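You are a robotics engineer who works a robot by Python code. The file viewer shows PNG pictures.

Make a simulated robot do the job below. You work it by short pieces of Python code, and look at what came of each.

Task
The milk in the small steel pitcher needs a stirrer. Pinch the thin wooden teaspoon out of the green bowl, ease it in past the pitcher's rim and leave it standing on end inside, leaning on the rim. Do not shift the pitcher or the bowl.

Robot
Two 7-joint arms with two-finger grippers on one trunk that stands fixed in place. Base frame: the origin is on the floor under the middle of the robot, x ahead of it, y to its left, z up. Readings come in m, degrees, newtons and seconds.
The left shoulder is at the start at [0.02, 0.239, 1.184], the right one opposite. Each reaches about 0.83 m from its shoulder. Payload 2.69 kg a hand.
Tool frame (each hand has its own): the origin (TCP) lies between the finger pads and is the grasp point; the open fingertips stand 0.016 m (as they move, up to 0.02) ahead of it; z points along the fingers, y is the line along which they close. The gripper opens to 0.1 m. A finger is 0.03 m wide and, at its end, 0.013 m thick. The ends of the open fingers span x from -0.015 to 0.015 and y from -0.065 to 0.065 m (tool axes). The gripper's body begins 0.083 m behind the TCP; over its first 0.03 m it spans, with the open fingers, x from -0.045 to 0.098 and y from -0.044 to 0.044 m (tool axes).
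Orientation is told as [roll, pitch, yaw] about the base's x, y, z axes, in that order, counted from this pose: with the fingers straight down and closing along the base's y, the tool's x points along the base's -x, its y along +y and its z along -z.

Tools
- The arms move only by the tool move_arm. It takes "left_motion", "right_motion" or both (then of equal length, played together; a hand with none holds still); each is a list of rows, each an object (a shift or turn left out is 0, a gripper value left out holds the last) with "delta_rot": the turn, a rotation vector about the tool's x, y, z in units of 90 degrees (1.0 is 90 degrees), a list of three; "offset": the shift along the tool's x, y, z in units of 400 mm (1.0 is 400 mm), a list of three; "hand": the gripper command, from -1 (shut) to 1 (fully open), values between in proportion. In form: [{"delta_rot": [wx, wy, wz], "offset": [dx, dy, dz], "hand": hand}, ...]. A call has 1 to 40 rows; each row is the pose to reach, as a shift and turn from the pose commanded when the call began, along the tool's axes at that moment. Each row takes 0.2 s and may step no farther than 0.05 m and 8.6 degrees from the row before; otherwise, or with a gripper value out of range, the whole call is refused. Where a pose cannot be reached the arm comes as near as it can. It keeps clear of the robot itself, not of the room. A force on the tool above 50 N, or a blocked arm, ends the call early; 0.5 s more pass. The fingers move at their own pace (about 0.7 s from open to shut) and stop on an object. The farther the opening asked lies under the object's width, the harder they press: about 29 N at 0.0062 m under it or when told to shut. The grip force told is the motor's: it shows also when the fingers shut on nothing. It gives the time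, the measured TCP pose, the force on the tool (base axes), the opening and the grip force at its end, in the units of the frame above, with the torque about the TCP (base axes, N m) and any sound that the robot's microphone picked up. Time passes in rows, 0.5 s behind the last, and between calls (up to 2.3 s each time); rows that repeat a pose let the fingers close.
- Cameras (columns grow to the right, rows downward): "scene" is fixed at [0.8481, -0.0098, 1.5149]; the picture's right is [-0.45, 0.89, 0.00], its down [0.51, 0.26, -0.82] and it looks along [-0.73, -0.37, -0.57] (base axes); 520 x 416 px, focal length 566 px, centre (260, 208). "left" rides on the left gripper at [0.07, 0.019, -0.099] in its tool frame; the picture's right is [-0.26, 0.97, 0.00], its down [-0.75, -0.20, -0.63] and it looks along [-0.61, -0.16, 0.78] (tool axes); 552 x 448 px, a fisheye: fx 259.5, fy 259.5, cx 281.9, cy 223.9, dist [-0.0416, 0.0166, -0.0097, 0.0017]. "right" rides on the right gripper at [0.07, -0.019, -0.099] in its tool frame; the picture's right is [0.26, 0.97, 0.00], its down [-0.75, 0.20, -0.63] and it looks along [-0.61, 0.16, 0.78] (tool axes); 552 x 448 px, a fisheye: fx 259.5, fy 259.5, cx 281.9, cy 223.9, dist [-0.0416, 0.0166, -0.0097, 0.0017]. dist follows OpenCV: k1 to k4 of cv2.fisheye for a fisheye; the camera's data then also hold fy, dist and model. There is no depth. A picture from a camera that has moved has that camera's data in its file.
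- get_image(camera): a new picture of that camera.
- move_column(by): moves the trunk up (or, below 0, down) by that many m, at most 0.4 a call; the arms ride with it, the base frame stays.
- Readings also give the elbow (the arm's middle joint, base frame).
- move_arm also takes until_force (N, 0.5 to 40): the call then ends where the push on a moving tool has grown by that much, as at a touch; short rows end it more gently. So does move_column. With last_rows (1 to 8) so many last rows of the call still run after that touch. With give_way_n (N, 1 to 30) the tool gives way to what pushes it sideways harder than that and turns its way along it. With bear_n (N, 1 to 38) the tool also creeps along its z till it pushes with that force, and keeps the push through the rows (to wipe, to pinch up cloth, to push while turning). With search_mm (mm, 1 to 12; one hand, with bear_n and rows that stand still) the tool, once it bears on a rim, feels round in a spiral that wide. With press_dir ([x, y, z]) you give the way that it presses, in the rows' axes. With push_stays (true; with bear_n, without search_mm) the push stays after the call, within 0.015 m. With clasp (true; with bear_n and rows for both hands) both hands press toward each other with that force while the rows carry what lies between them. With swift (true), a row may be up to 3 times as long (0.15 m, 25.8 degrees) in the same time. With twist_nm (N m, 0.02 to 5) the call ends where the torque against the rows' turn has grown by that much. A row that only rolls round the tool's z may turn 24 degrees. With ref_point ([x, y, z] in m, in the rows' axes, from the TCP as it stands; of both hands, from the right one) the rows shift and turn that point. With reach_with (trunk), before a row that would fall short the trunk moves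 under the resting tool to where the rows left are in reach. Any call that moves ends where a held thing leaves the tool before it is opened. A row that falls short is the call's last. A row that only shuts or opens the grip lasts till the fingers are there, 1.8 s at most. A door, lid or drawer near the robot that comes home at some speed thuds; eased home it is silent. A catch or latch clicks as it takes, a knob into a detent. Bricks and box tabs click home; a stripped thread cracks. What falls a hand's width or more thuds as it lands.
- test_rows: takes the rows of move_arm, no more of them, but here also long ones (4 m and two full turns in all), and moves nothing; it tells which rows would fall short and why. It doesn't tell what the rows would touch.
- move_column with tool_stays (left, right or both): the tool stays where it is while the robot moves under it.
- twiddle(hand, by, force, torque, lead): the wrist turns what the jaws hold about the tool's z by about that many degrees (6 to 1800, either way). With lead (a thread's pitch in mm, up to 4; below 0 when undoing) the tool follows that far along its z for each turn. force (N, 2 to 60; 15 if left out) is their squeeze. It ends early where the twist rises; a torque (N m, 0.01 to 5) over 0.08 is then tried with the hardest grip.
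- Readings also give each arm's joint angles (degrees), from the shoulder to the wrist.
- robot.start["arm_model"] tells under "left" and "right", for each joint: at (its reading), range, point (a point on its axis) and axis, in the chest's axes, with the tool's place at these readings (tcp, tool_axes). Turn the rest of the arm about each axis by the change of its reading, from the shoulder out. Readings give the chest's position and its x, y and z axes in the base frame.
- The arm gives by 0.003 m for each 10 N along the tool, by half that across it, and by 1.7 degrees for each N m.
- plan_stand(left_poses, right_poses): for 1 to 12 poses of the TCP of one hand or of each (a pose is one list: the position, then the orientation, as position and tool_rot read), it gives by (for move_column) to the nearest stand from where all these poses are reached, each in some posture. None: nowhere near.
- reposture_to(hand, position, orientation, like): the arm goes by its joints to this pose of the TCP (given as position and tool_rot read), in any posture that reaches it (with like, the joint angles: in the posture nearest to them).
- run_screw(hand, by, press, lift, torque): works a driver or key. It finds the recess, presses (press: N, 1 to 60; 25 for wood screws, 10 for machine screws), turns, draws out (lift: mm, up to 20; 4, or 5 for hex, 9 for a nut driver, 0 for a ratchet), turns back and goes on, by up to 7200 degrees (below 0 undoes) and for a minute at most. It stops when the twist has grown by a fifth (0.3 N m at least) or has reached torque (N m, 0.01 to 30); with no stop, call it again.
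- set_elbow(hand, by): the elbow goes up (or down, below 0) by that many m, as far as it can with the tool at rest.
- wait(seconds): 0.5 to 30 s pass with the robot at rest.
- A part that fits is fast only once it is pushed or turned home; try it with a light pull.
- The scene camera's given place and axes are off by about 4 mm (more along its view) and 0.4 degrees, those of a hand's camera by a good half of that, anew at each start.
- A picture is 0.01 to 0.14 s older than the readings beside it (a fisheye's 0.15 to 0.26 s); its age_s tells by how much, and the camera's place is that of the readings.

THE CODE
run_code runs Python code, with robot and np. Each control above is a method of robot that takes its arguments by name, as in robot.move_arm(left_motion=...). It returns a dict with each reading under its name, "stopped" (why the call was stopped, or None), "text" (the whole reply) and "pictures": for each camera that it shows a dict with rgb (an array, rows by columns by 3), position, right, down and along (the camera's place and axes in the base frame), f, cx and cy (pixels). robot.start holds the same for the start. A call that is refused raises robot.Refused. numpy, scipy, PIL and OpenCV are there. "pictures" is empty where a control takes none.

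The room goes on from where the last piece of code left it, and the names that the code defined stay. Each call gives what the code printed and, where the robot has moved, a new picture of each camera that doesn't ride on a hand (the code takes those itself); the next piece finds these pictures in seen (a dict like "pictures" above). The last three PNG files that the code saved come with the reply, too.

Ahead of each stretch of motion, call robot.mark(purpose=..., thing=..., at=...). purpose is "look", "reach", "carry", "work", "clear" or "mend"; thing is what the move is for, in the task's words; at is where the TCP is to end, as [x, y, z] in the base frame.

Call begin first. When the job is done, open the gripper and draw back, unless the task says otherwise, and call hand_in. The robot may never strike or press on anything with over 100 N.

Request:
begin()

```text
The code runs in /workdir/runs/start0.
t: 0.0
left_position: [0.43, -0.0164, 1.1831]
left_tool_rot: [0.1, -0.1, 0.0]
left_wrist_force: [0.0, -1.0, 0.7]
left_ft_torque: [-0.01, 0.0, -0.02]
left_gripper_width: 0.1
left_gripper_force: 0.1
left_joint angles: [154.6, -10.3, 35.8, 81.4, -7.9, -71.7, 38.9]
left_elbow: [0.1748, 0.1625, 1.4558]
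right_position: [0.4186, -0.4379, 1.1378]
right_tool_rot: [0.1, 0.0, 0.0]
right_wrist_force: [-0.9, -0.3, -0.2]
right_ft_torque: [-0.05, -0.02, 0.05]
right_gripper_width: 0.1001
right_gripper_force: 0.0
right_joint angles: [162.9, 17.7, -19.2, 96.7, -11.2, -60.6, -18.5]
right_elbow: [0.1366, -0.3461, 1.4642]
trunk travel left (down, up): [-0.41, 0.28]
chest position: [0.0204, 0.0005, 1.1835]
chest axes: [[0.9999, -0.0001, -0.0172], [0.0001, 1.0, 0.0001], [0.0172, -0.0001, 0.9999]]
at 0 s; pictures: scene
```

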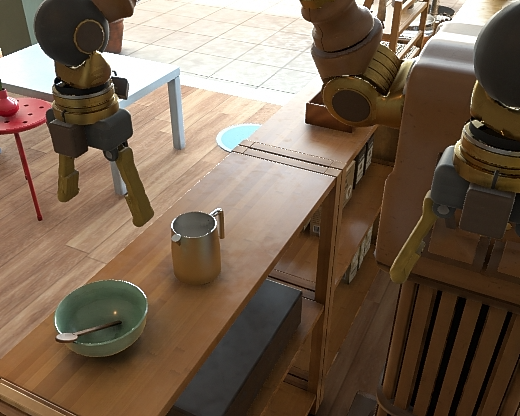

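```python
from PIL import Image
import cv2, json
print(robot.start.keys())
print(robot.start['text'])
print(robot.start['arm_model'])
def save(p,name,scale=2,crop=None):
    im=p['rgb'] if isinstance(p,dict) else p
    if crop: im=im[crop[1]:crop[3],crop[0]:crop[2]]
    im=cv2.resize(np.ascontiguousarray(im),None,fx=scale,fy=scale,interpolation=cv2.INTER_CUBIC)
    Image.fromarray(im).save(name)
S0=robot.get_image(camera='scene')['pictures']['scene']
R0=robot.get_image(camera='right')['pictures']['right']
L0=robot.get_image(camera='left')['pictures']['left']
for p in (S0,R0,L0): print({k:v for k,v in p.items() if k!='rgb'})
save(S0,'s.png',5,(30,180,260,380));save(R0,'r.png');save(L0,'l.png')
```

```text
dict_keys(['stopped', 'text', 't', 'left_position', 'left_tool_rot', 'left_wrist_force', 'left_ft_torque', 'left_gripper_width', 'left_gripper_force', 'left_joint angles', 'left_elbow', 'right_position', 'right_tool_rot', 'right_wrist_force', 'right_ft_torque', 'right_gripper_width', 'right_gripper_force', 'right_joint angles', 'right_elbow', 'trunk travel left (down, up)', 'chest position', 'chest axes', 'pictures', 'arm_model'])
t: 0.0
left_position: [0.43, -0.0164, 1.1831]
left_tool_rot: [0.1, -0.1, 0.0]
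left_wrist_force: [0.0, -1.0, 0.7]
left_ft_torque: [-0.01, 0.0, -0.02]
left_gripper_width: 0.1
left_gripper_force: 0.1
left_joint angles: [154.6, -10.3, 35.8, 81.4, -7.9, -71.7, 38.9]
left_elbow: [0.1748, 0.1625, 1.4558]
right_position: [0.4186, -0.4379, 1.1378]
right_tool_rot: [0.1, 0.0, 0.0]
right_wrist_force: [-0.9, -0.3, -0.2]
right_ft_torque: [-0.05, -0.02, 0.05]
right_gripper_width: 0.1001
right_gripper_force: 0.0
right_joint angles: [162.9, 17.7, -19.2, 96.7, -11.2, -60.6, -18.5]
right_elbow: [0.1366, -0.3461, 1.4642]
trunk travel left (down, up): [-0.41, 0.28]
chest position: [0.0204, 0.0005, 1.1835]
chest axes: [[0.9999, -0.0001, -0.0172], [0.0001, 1.0, 0.0001], [0.0172, -0.0001, 0.9999]]
{'left': {'at': [154.64, -10.3, 35.75, 81.37, -7.93, -71.66, 38.88], 'range': [[-66.0, 170.0], [-23.0, 147.0], [-147.0, 147.0], [2.0, 144.0], [-164.0, 164.0], [-115.0, 115.0], [-172.0, 172.0]], 'point': [[-0.0004, 0.1699, 0.0004], [-0.0004, 0.2389, 0.0004], [0.0389, 0.2216, 0.0871], [0.1511, 0.1643, 0.2766], [0.2312, 0.1049, 0.2771], [0.3828, -0.0156, 0.2182], [0.3847, -0.0154, 0.1633]], 'axis': [[0.0, -1.0, 0.0001], [-0.9109, 0.0, 0.4127], [-0.406, 0.1788, -0.8962], [0.5921, 0.7985, -0.109], [-0.7491, 0.5952, 0.2907], [-0.6274, -0.7783, -0.0233], [-0.0341, -0.0024, 0.9994]], 'slides': [False, False, False, False, False, False, False], 'tcp': [0.3898, -0.0151, 0.0134], 'tool_axes': [[-0.9994, 0.0002, -0.0341], [0.0001, 1.0, 0.0024], [0.0341, 0.0024, -0.9994]]}, 'right': {'at': [162.89, 17.67, -19.19, 96.69, -11.15, -60.65, -18.5], 'range': [[-66.0, 170.0], [-23.0, 147.0], [-147.0, 147.0], [2.0, 144.0], [-164.0, 164.0], [-115.0, 115.0], [-172.0, 172.0]], 'point': [[-0.0004, -0.1697, 0.0004], [-0.0004, -0.2387, 0.0004], [0.0252, -0.2681, 0.089], [0.1109, -0.3458, 0.285], [0.202,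 -0.3821, 0.2666], [0.3725, -0.4379, 0.173], [0.3744, -0.4378, 0.118]], 'axis': [[0.0, -1.0, 0.0001], [0.9607, 0.0, -0.2777], [0.2646, -0.3035, 0.9154], [0.3955, 0.8999, 0.184], [0.8427, -0.2758, -0.4624], [-0.3173, -0.9482, -0.0128], [0.034, 0.0021, -0.9994]], 'slides': [False, False, False, False, False, False, False], 'tcp': [0.3795, -0.4375, -0.0319], 'tool_axes': [[-0.9994, 0.0002, -0.034], [0.0002, 1.0, 0.0021], [0.034, 0.0021, -0.9994]]}}
{'position': array([ 0.8481, -0.0098,  1.5149]), 'right': array([-0.452,  0.892,  0.   ]), 'down': array([ 0.5089,  0.2579, -0.8213]), 'along': array([-0.7326, -0.3713, -0.5705]), 'f': 566.3, 'cx': 260.0, 'cy': 208.0, 'age_s': 0.061}
{'position': array([ 0.3472, -0.4558,  1.2388]), 'right': array([-0.2565,  0.9666,  0.0023]), 'down': array([0.7508, 0.1978, 0.6302]), 'along': array([ 0.6086,  0.1633, -0.7765]), 'f': 259.5, 'cx': 281.9, 'cy': 223.9, 'fy': 259.5, 'dist': array([-0.0416,  0.0166, -0.0097,  0.0017]), 'model': 'fisheye', 'age_s': 0.199}
{'position': array([0.3582, 0.0025, 1.282 ]), 'right': array([0.2585, 0.966 , 0.0031]), 'down': array([ 0.7502, -0.2028,  0.6293]), 'along': array([ 0.6086, -0.1604, -0.7772]), 'f': 259.5, 'cx': 281.9, 'cy': 223.9, 'fy': 259.5, 'dist': array([-0.0416,  0.0166, -0.0097,  0.0017]), 'model': 'fisheye', 'age_s': 0.211}
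at 0 s; pictures: s.png, r.png, l.png
```

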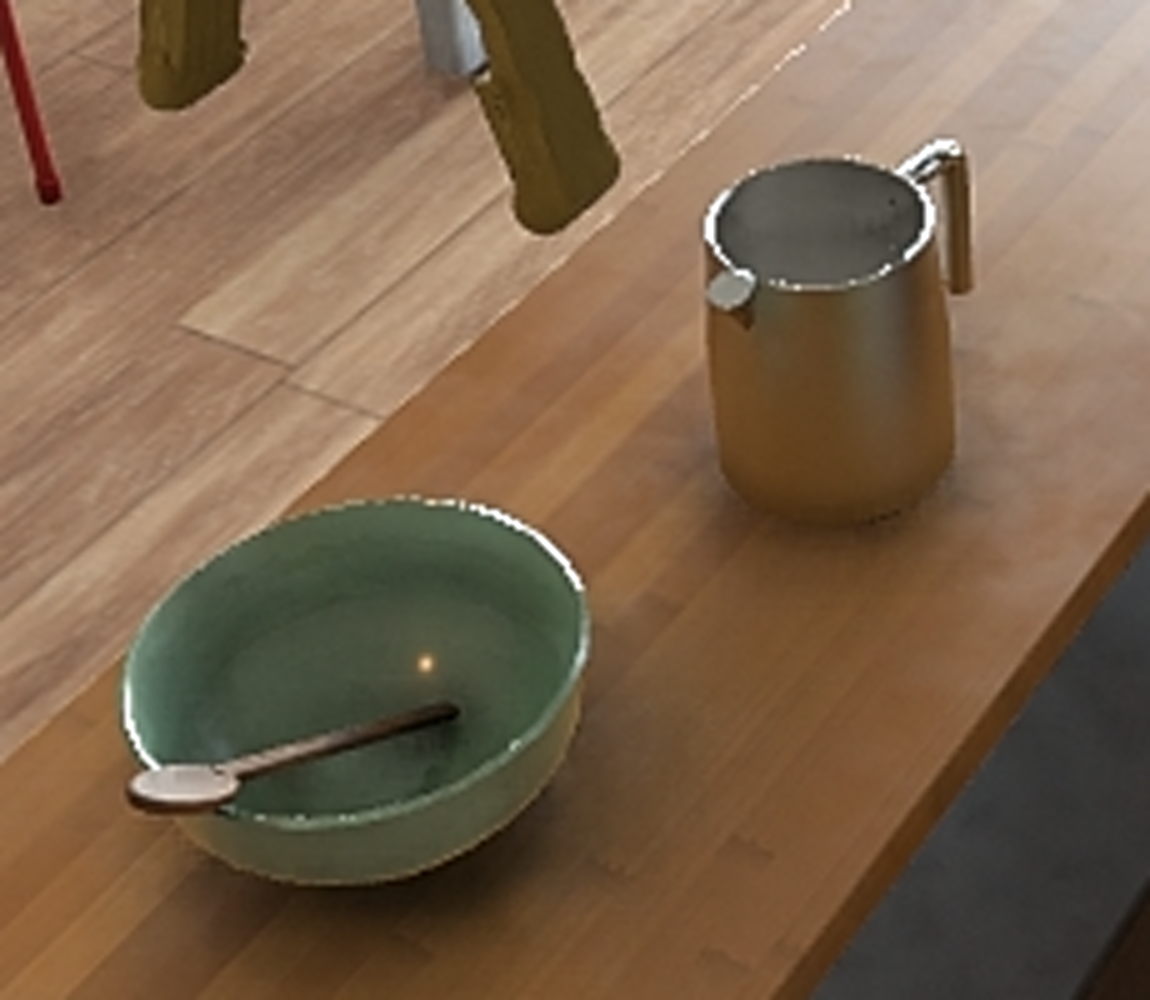

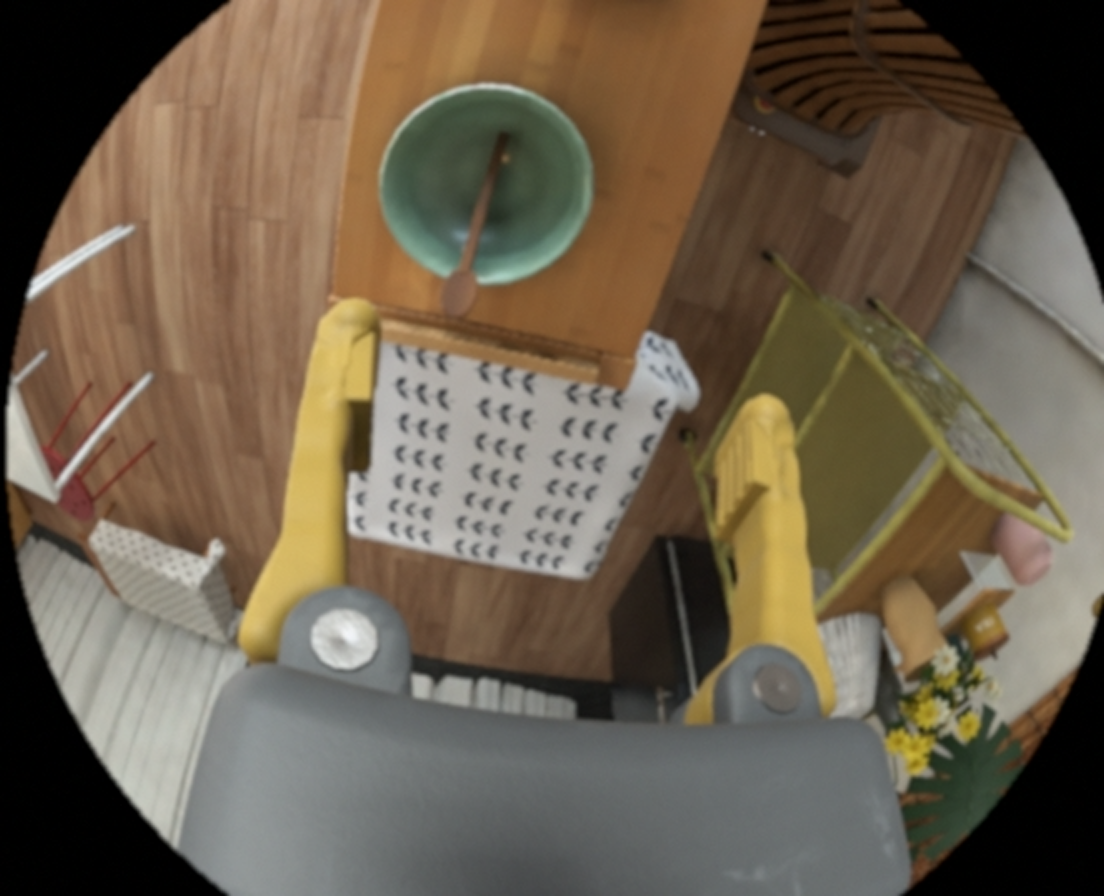

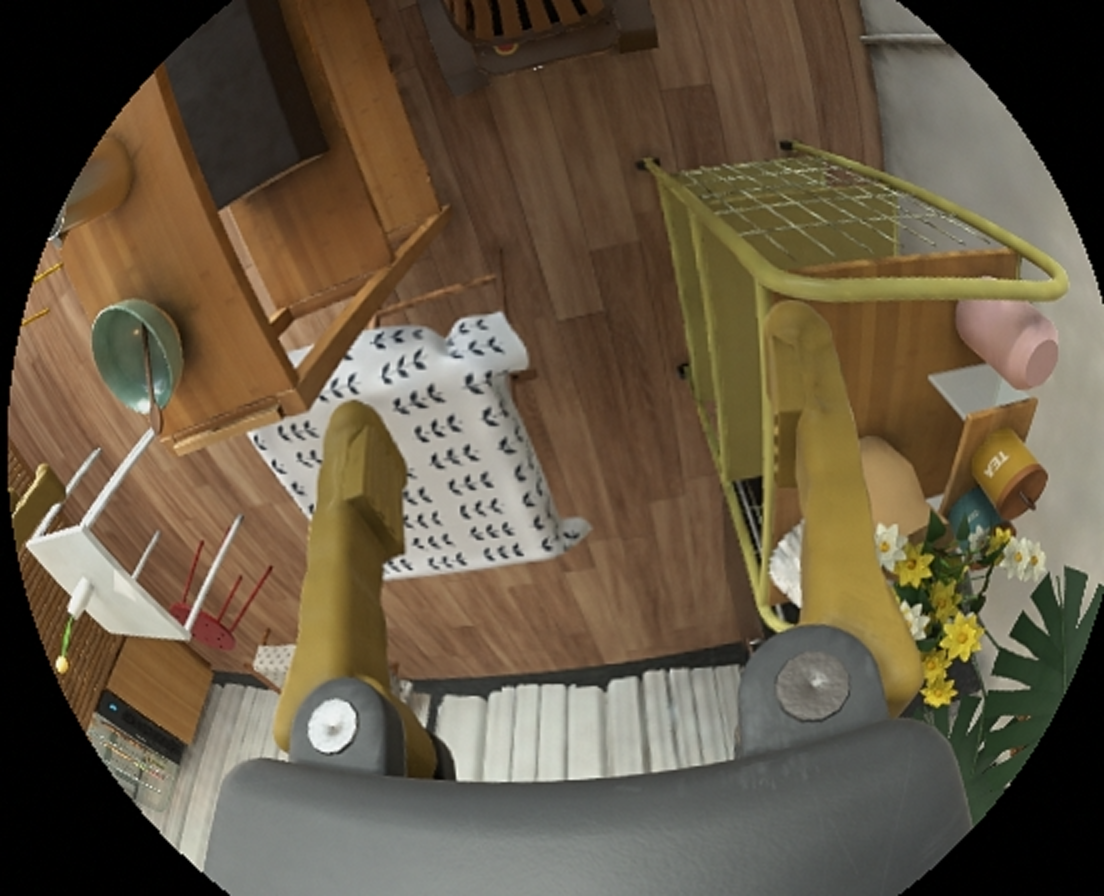

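```python
def ray(p,u,v):
    if p.get('model')=='fisheye':
        K=np.array([[p['f'],0,p['cx']],[0,p['fy'],p['cy']],[0,0,1]])
        x,y=cv2.fisheye.undistortPoints(np.array([[[u,v]]],float),K,np.array(p['dist'],float))[0,0]
    else:
        x=(u-p['cx'])/p['f'];y=(v-p['cy'])/p['f']
    d=x*np.array(p['right'])+y*np.array(p['down'])+np.array(p['along'])
    return np.array(p['position']),d/np.linalg.norm(d)
def proj(p,X):
    X=np.atleast_2d(X)-np.array(p['position'])
    c=np.stack([X@p['right'],X@p['down'],X@p['along']],1)
    if p.get('model')=='fisheye':
        r=np.hypot(c[:,0],c[:,1]);th=np.arctan2(r,c[:,2]);k=p['dist']
        td=th*(1+k[0]*th**2+k[1]*th**4+k[2]*th**6+k[3]*th**8)
        s=td/np.maximum(r,1e-9)
        return np.stack([p['cx']+p['f']*c[:,0]*s,p['cy']+p['fy']*c[:,1]*s],1)
    return np.stack([p['cx']+p['f']*c[:,0]/c[:,2],p['cy']+p['f']*c[:,1]/c[:,2]],1)
def tri(obs):
    A=np.zeros((3,3));b=np.zeros(3);rs=[ray(*o) for o in obs]
    for o,d in rs:
        M=np.eye(3)-np.outer(d,d);A+=M;b+=M@o
    X=np.linalg.solve(A,b)
    return X,[float(np.linalg.norm(np.cross(X-o,d))) for o,d in rs]
def atz(p,u,v,z):
    o,d=ray(p,u,v);return o+d*(z-o[2])/d[2]
def grid(p,name,crop,scale,step=10,pts=None):
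    im=p['rgb'][crop[1]:crop[3],crop[0]:crop[2]]
    im=cv2.resize(np.ascontiguousarray(im),None,fx=scale,fy=scale,interpolation=cv2.INTER_CUBIC)
    H,W=im.shape[:2]
    for u in range((crop[0]//step+1)*step,crop[2],step):
        x=int((u-crop[0]+.5)*scale);cv2.line(im,(x,0),(x,12),(255,255,0),1);cv2.putText(im,str(u),(x-12,24),0,.4,(255,255,0),1)
    for v in range((crop[1]//step+1)*step,crop[3],step):
        y=int((v-crop[1]+.5)*scale);cv2.line(im,(0,y),(12,y),(255,255,0),1);cv2.putText(im,str(v),(14,y+4),0,.4,(255,255,0),1)
    if pts is not None:
        for u,v in proj(p,pts):
            cv2.circle(im,(int((u-crop[0]+.5)*scale),int((v-crop[1]+.5)*scale)),2,(255,0,0),-1)
    Image.fromarray(im).save(name)
grid(S0,'s.png',(45,270,155,365),10)
grid(R0,'r.png',(180,35,305,165),8)
grid(L0,'l.png',(10,60,110,225),7)
```

```text
at 0 s; pictures: s.png, r.png, l.png
```

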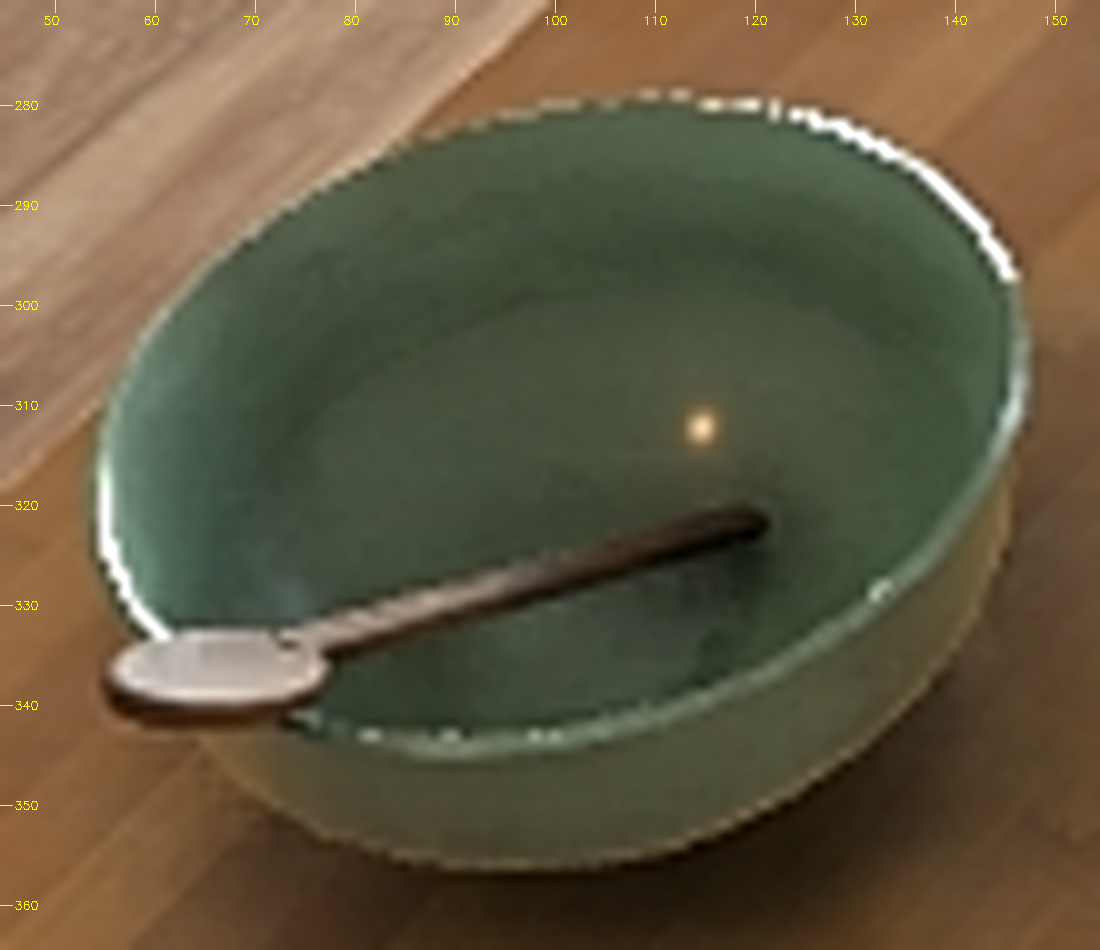

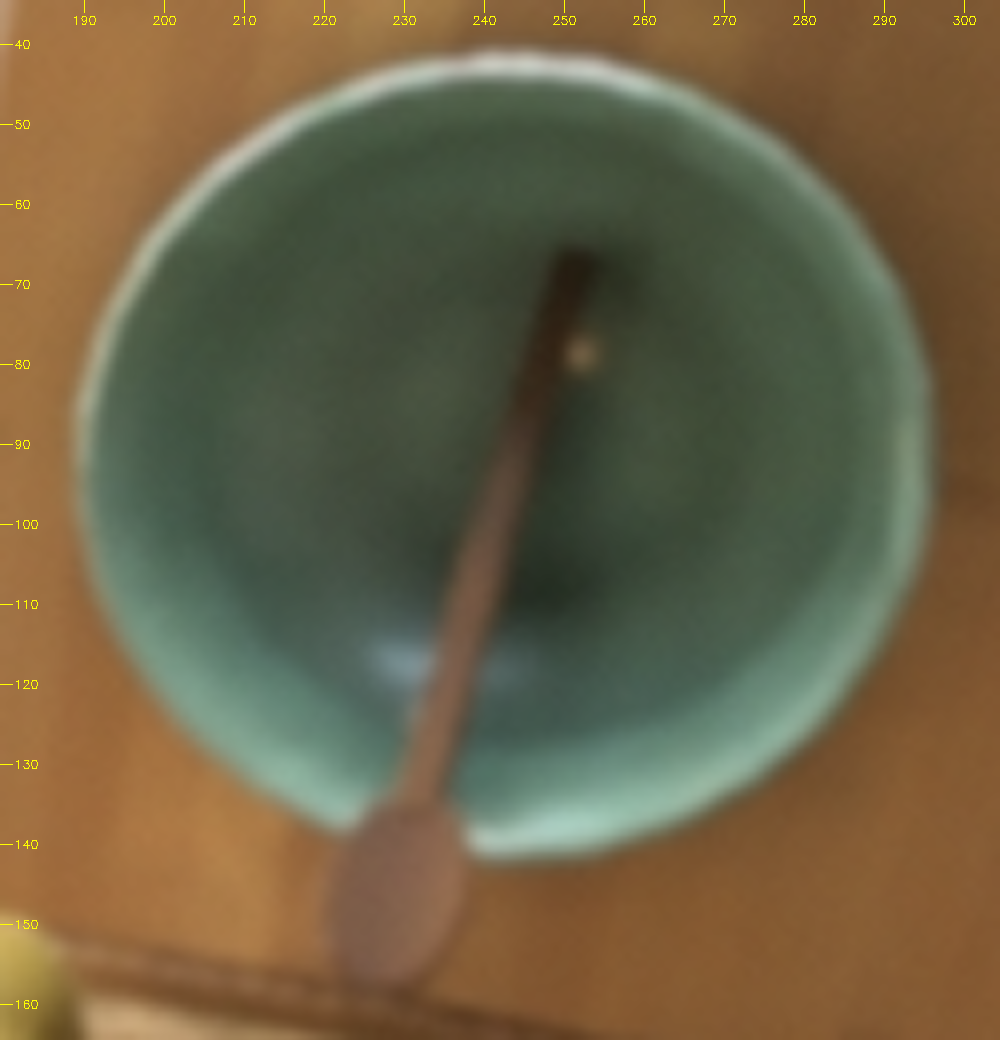

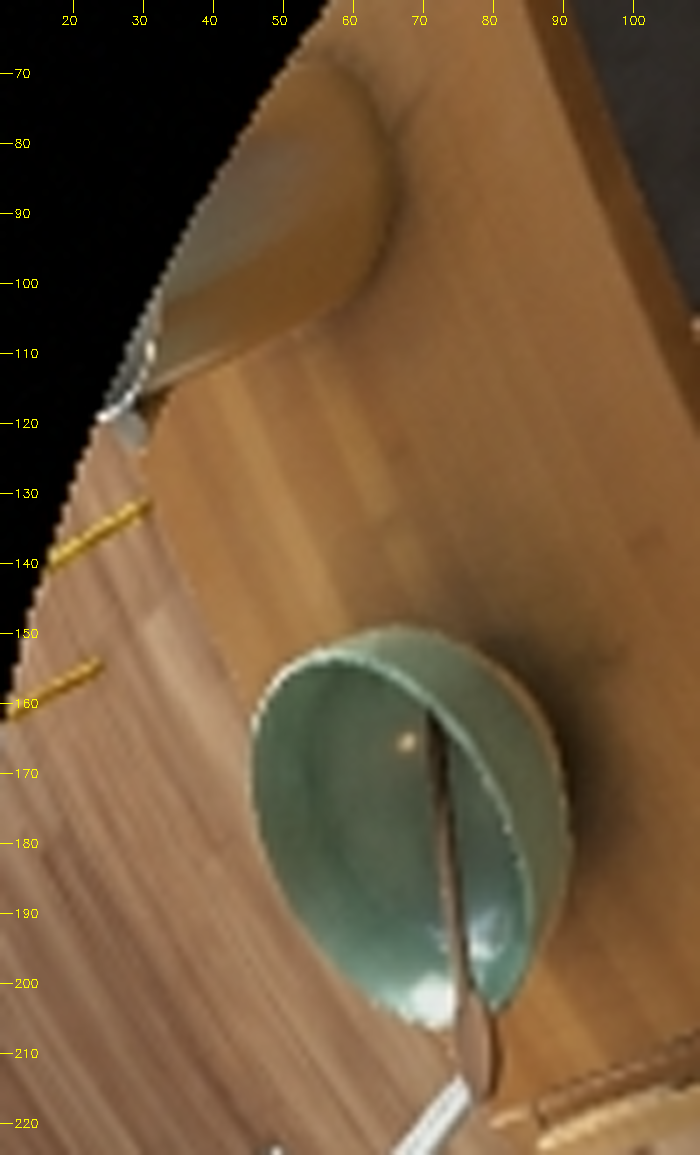

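```python
from scipy.optimize import least_squares
print('handle end',tri([(S0,120.5,321.8),(R0,251.5,66)]))
print('head ctr',tri([(S0,66.3,336.7),(R0,229,146.5),(L0,77.8,208.5)]))
print('tip',tri([(S0,56,339.5),(R0,226.5,158.7),(L0,79,216.5)]))
print('neck',tri([(S0,75,334),(R0,231.7,134.5),(L0,76,201)]))
bs=[(54.8,320),(56,310),(60,301.5),(70,291.5),(80,286),(90,282.3),(100,280),(110,279.3),(120,280.3),(130,283),(140,289.8),(145.5,297),(146.5,305),(145,313),(140,322),(132.5,328.7),(120,337),(110,341),(99,343.3),(89.5,344),(81.5,343.2),(59,331),(56,326)]
br=[(190,90),(192.5,77),(200,63),(210,53.5),(220,47.5),(232,43.5),(245,42.3),(258,44.3),(270,50),(280,57),(290,70),(294.5,85),(294,100),(289,113),(280,125),(268,134),(255,139),(242,140),(220,136),(208,129),(198,118),(192,105)]
def fitcirc(obs,z0):
    def f(q):
        r=[]
        for p,pts in obs:
            for u,v in pts:
                X=atz(p,u,v,q[2]);r.append(np.hypot(X[0]-q[0],X[1]-q[1])-q[3])
        return np.array(r)
    c=np.mean([atz(obs[0][0],u,v,z0) for u,v in obs[0][1]],0)
    s=least_squares(f,[c[0],c[1],z0,.05]);return s.x,np.std(s.fun)
print(fitcirc([(S0,bs),(R0,br)],.9))
grid(S0,'s.png',(155,195,245,295),10)
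grid(R0,'r.png',(150,0,400,210),4)
```

```text
handle end (array([ 0.38193765, -0.49173532,  0.85550568]), [0.0016790853461412039, 0.0016790853461413398])
head ctr (array([ 0.48370226, -0.4922805 ,  0.92350225]), [0.0029758670159009447, 0.0028766441983214893, 0.004656473868702311])
tip (array([ 0.49874853, -0.49276741,  0.93280731]), [0.0039458809205267925, 0.003372783867063104, 0.004702597343136232])
neck (array([ 0.46882888, -0.49245288,  0.91517884]), [0.0031780144422662252, 0.003112812953629104, 0.0053601493271702])
(array([ 0.41430775, -0.49212711,  0.91181158,  0.06680511]), np.float64(0.0015008335259543736))
at 0 s; pictures: s.png, r.png
```

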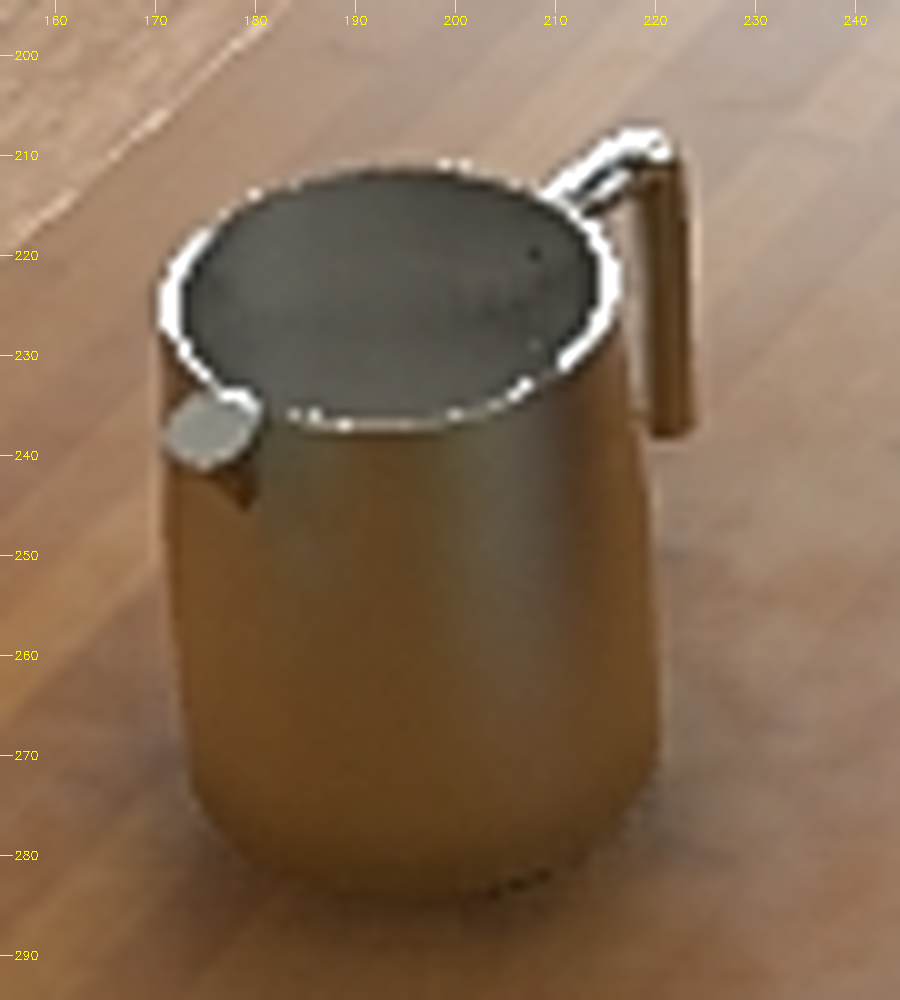

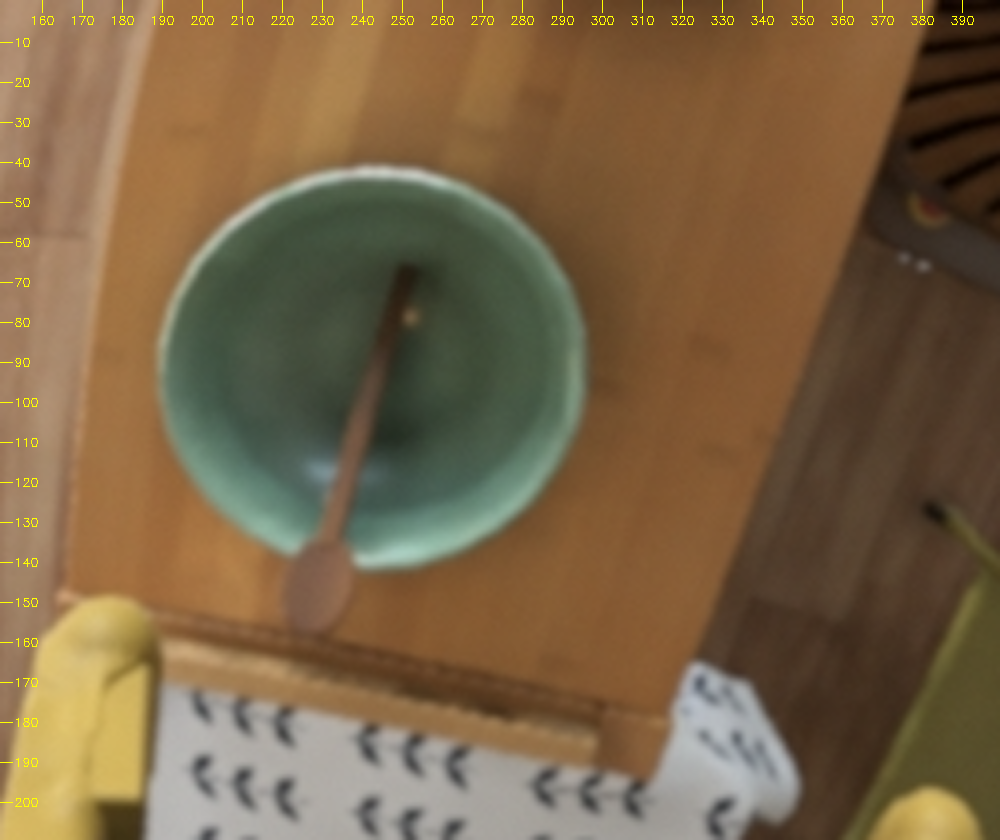

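```python
print('spout',tri([(S0,175.3,237.7),(L0,28.5,121)]))
ps=[(171.3,225),(172.5,221),(175,218),(180,213.8),(184,212.5),(192,211),(200,211),(206,212.8),(212,216),(215,220),(215.5,224),(214,227.5),(211,230.7),(206.7,233.5),(200,236),(194,237),(189,237),(185,236),(176,233),(173,229.5)]
for z in (.92,.93,.94,.95,.96):
    P=np.array([atz(S0,u,v,z) for u,v in ps])
    s=least_squares(lambda q:np.hypot(P[:,0]-q[0],P[:,1]-q[1])-q[2],[*P.mean(0)[:2],.03]);print(z,s.x,np.std(s.fun))
pl=[(24.5,119),(28,117),(30.5,113.5),(31.5,109.5),(32,105)]
print(fitcirc([(S0,ps),(L0,pl)],.94))
# table corners
print('corner',tri([(R0,164.5,148.5),(L0,80.5,219.5)]))
pb=[(174,274),(177,278.5),(181,282),(188,284.5),(195,285.2),(203,284),(209,282),(215,278),(219.5,272)]
for z in (.83,.84,.85,.86):
    P=np.array([atz(S0,u,v,z) for u,v in pb])
    s=least_squares(lambda q:np.hypot(P[:,0]-q[0],P[:,1]-q[1])-q[2],[P.mean(0)[0]-.03,P.mean(0)[1]-.02,.03]);print(z,s.x,np.std(s.fun))
grid(S0,'s.png',(0,0,520,416),2,20)
grid(L0,'l.png',(0,0,280,260),4,10)
```

```text
spout (array([ 0.24877606, -0.47150809,  0.9426482 ]), [0.0032795992926970717, 0.0032795992926971094])
0.92 [ 0.1802515  -0.48045281  0.03897418] 0.0004868405981252499
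0.93 [ 0.19147774 -0.47254135  0.03831904] 0.0004786570278087985
0.94 [ 0.20270397 -0.46462989  0.0376639 ] 0.00047047345749236306
0.95 [ 0.2139302  -0.45671843  0.03700877] 0.0004622898871759141
0.96 [ 0.22515643 -0.44880697  0.03635363] 0.00045410631685947395
(array([ 0.20153489, -0.4657366 ,  0.93962816,  0.03732958]), np.float64(0.002171559865733785))
corner (array([ 0.53662117, -0.60782359,  0.85692135]), [0.0020715757973014328, 0.00207157579730131])
0.83 [ 0.19688018 -0.4695892   0.04223576] 0.0002777072975794216
0.84 [ 0.20638843 -0.46287597  0.04161909] 0.0002736525845179424
0.85 [ 0.21589668 -0.45616274  0.04100242] 0.0002695978714564936
0.86 [ 0.22540492 -0.44944951  0.04038575] 0.00026554315839504624
at 0 s; pictures: s.png, l.png
```

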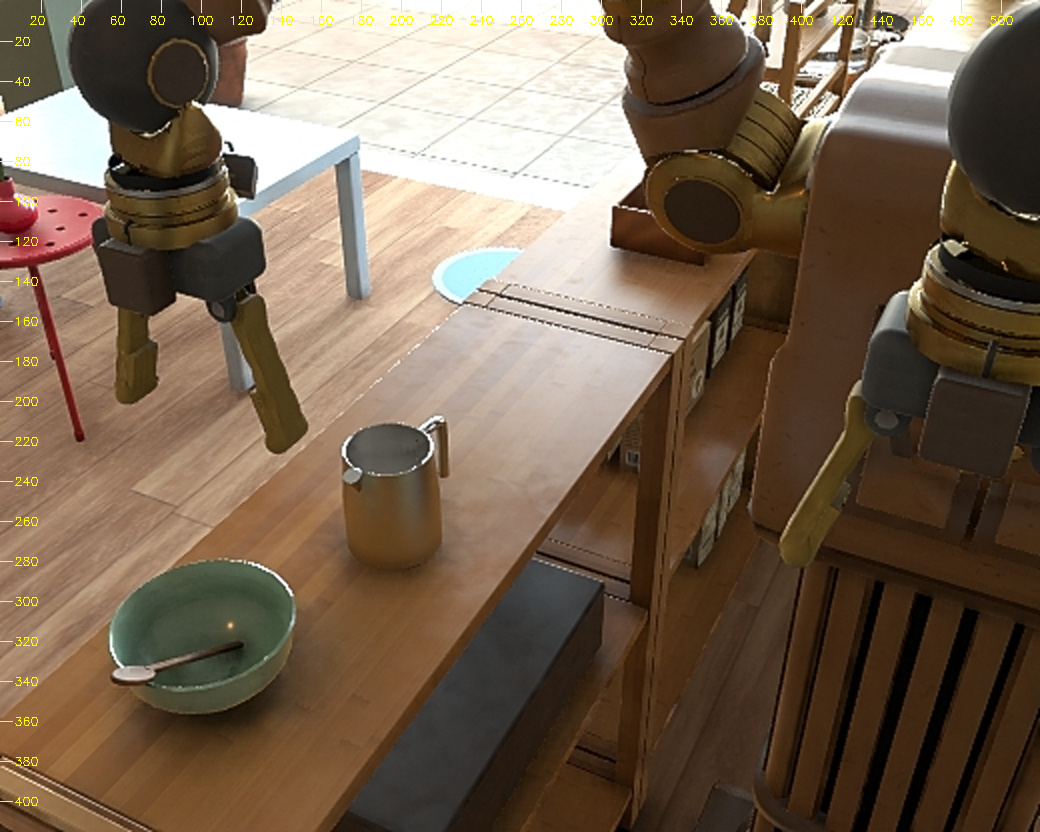

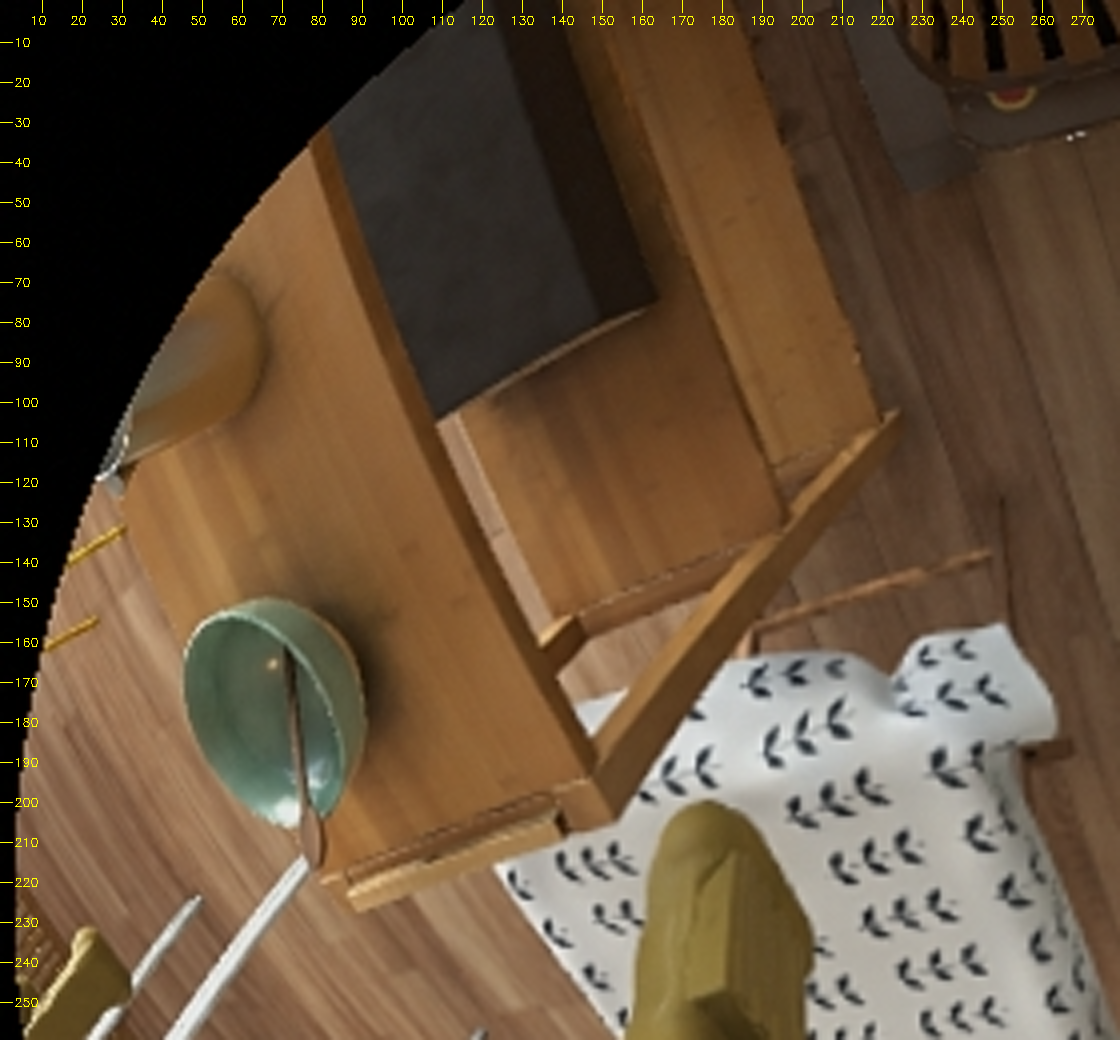

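```python
from scipy.spatial.transform import Rotation as Rot, Slerp
D=np.diag([-1.,1,-1])
def rpy2R(r): return Rot.from_euler('xyz',r,degrees=True).as_matrix()@D
def R2rpy(R): return Rot.from_matrix(R@D).as_euler('xyz',degrees=True)
st=robot.start
p0=np.array(st['right_position']);Rr0=rpy2R(st['right_tool_rot'])
pts=[[x,y,z] for x in(-.015,.015) for y in (-.065,-.05,.05,.065) for z in (.016,)]+[[x,y,z] for x in(-.045,.098) for y in (-.044,.044) for z in (-.083,-.113)]+[[.07,-.019,-.099],[0,0,0]]
grid(S0,'s.png',(25,40,175,240),5,10,p0+np.array(pts)@Rr0.T)
grid(S0,'s2.png',(370,100,520,300),5,10)
print(Rr0.T@(R0['position']-p0))
M=st['arm_model']['right']
def fk(q,chest=None,axes=None):
    R=np.eye(3);t=np.zeros(3);P=[]
    for i in range(7):
        a=np.array(M['axis'][i]);p=np.array(M['point'][i])
        P.append(R@p+t)
        Ri=Rot.from_rotvec(a/np.linalg.norm(a)*np.radians(q[i]-M['at'][i])).as_matrix()
        t=R@(p-Ri@p)+t;R=R@Ri
    C=np.array(st['chest axes']).T;c=np.array(st['chest position'])
    return C@(R@np.array(M['tcp'])+t)+c, C@R@np.array(M['tool_axes']).T,[C@p+c for p in P]
print(fk(st['right_joint angles'])[:2])
def mkrows(poses,pc,Rc):
    rows=[]
    for ps_ in poses:
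        p,R=ps_[0],ps_[1]
        r={'offset':(Rc.T@(np.array(p)-pc)/.4).tolist(),'delta_rot':(Rot.from_matrix(Rc.T@R).as_rotvec()/(np.pi/2)).tolist()}
        if len(ps_)>2 and ps_[2] is not None: r['hand']=float(ps_[2])
        rows.append(r)
    return rows
Rg=rpy2R([0,-25,0]);print(Rg)
for yaw in (0,30,45,60,90):
    Rp=rpy2R([0,78,yaw])
    poses=[([.395,-.492,.96],Rg),([.40,-.492,.877],Rg),([.39,-.492,.98],Rg),([.30,-.48,1.09],rpy2R([0,30,yaw/2])),([.2,-.47,1.09],Rp),([.2,-.47,.955],Rp)]
    print(yaw,robot.test_rows(right_motion=mkrows(poses,p0,Rr0))['text'])
```

```text
[ 0.0714     -0.01772369 -0.10103109]
(array([ 0.39928457, -0.43731002,  1.14494228]), array([[-9.99875452e-01,  2.07115608e-04,  1.73581001e-02],
       [ 1.67188266e-04,  1.00000075e+00,  1.71458189e-03],
       [-1.73582334e-02,  1.71225334e-03, -9.99876180e-01]]))
[[-0.90630779  0.          0.42261826]
 [ 0.          1.          0.        ]
 [-0.42261826  0.         -0.90630779]]
0 every row is in reach
30 every row is in reach
45 every row is in reach
60 every row is in reach
90 right hand would fall short: row 5, 6 (row 5: joint 4 at its end (1 is at the shoulder); short by 0.031 m and 19.0 degrees; another posture of the arm reaches the last pose; with reach_with the robot looks for a place from which the rows are in reach)
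at 0 s; pictures: scene, s.png, s2.png
```

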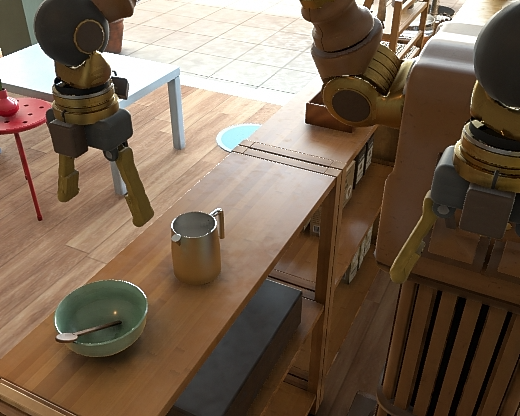

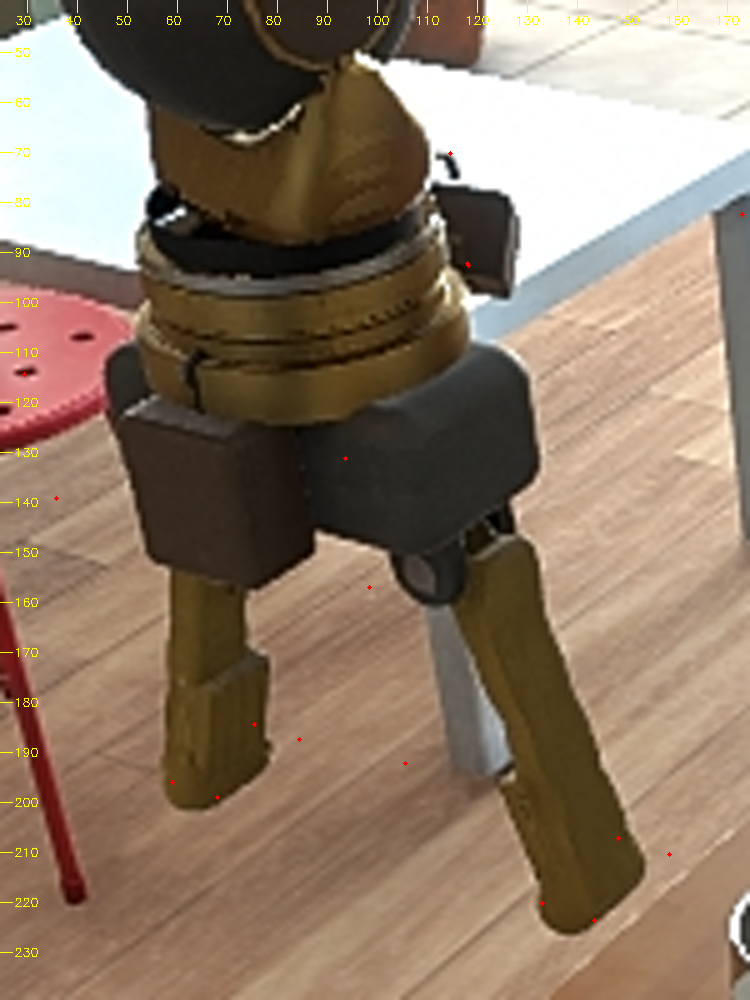

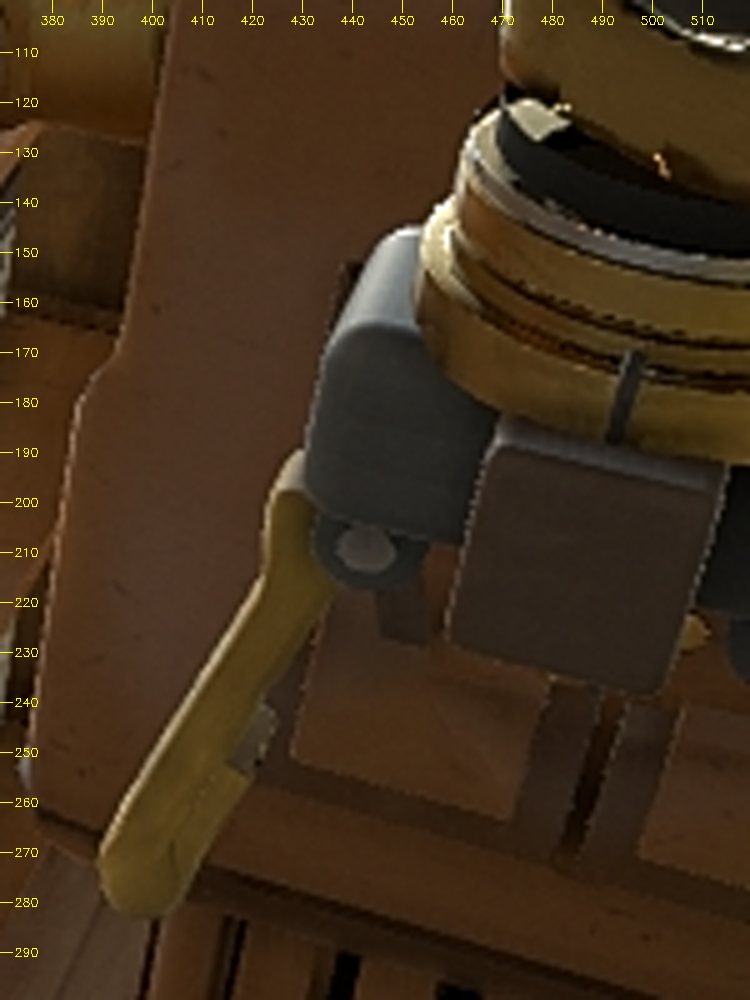

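```python
cmd={'p':p0.copy(),'R':Rr0.copy(),'h':1.0}
def w2h(w): return w/.05-1
def show(r):
    print('stopped',r['stopped'])
    for k in ('t','right_position','right_tool_rot','right_wrist_force','right_ft_torque','right_gripper_width','right_gripper_force','right_joint angles','right_elbow','chest position'): print(k,r.get(k))
def run(poses,**kw):
    r=robot.move_arm(right_motion=mkrows(poses,cmd['p'],cmd['R']),**kw)
    if r['stopped']:
        cmd['p']=np.array(r['right_position']);cmd['R']=rpy2R(r['right_tool_rot'])
    else:
        cmd['p']=np.array(poses[-1][0],float);cmd['R']=poses[-1][1]
    for q in poses:
        if len(q)>2 and q[2] is not None: cmd['h']=q[2]
    show(r);return r
def ss(t): 
    t=np.clip(t,0,1);return t*t*(3-2*t)
def line(p,R,n,h=None):
    sl=Slerp([0,1],Rot.from_matrix([cmd['R'],R]));out=[]
    for i in range(1,n+1):
        s=ss(i/n)
        out.append((cmd['p']+(np.array(p)-cmd['p'])*s,sl(s).as_matrix(),None if h is None else cmd['h']+(h-cmd['h'])*min(1,i/(n-2))))
    return out
pre=[.390,-.492,.935]
robot.mark(purpose='reach',thing='wooden teaspoon',at=pre)
r=run(line(pre,Rg,11,w2h(.022)))
R1=robot.get_image(camera='right')['pictures']['right']
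S1=robot.get_image(camera='scene')['pictures']['scene']
L1=robot.get_image(camera='left')['pictures']['left']
r1=r
grid(R1,'r.png',(0,0,552,448),2,20)
grid(S1,'s.png',(40,150,260,370),5)
grid(L1,'l.png',(0,60,120,230),6)
```

```text
stopped None
t 3.5
right_position [0.3882, -0.4899, 0.935]
right_tool_rot [0.2, -24.9, 0.2]
right_wrist_force [-0.5, -0.3, -0.2]
right_ft_torque [-0.02, 0.01, -0.01]
right_gripper_width 0.0216
right_gripper_force 0.0
right_joint angles [156.9, 42.5, -30.0, 118.6, -21.3, -0.6, -29.1]
right_elbow [0.1316, -0.4667, 1.3811]
chest position [0.0202, 0.0005, 1.1835]
at 3 s; pictures: scene, r.png, s.png, l.png
```

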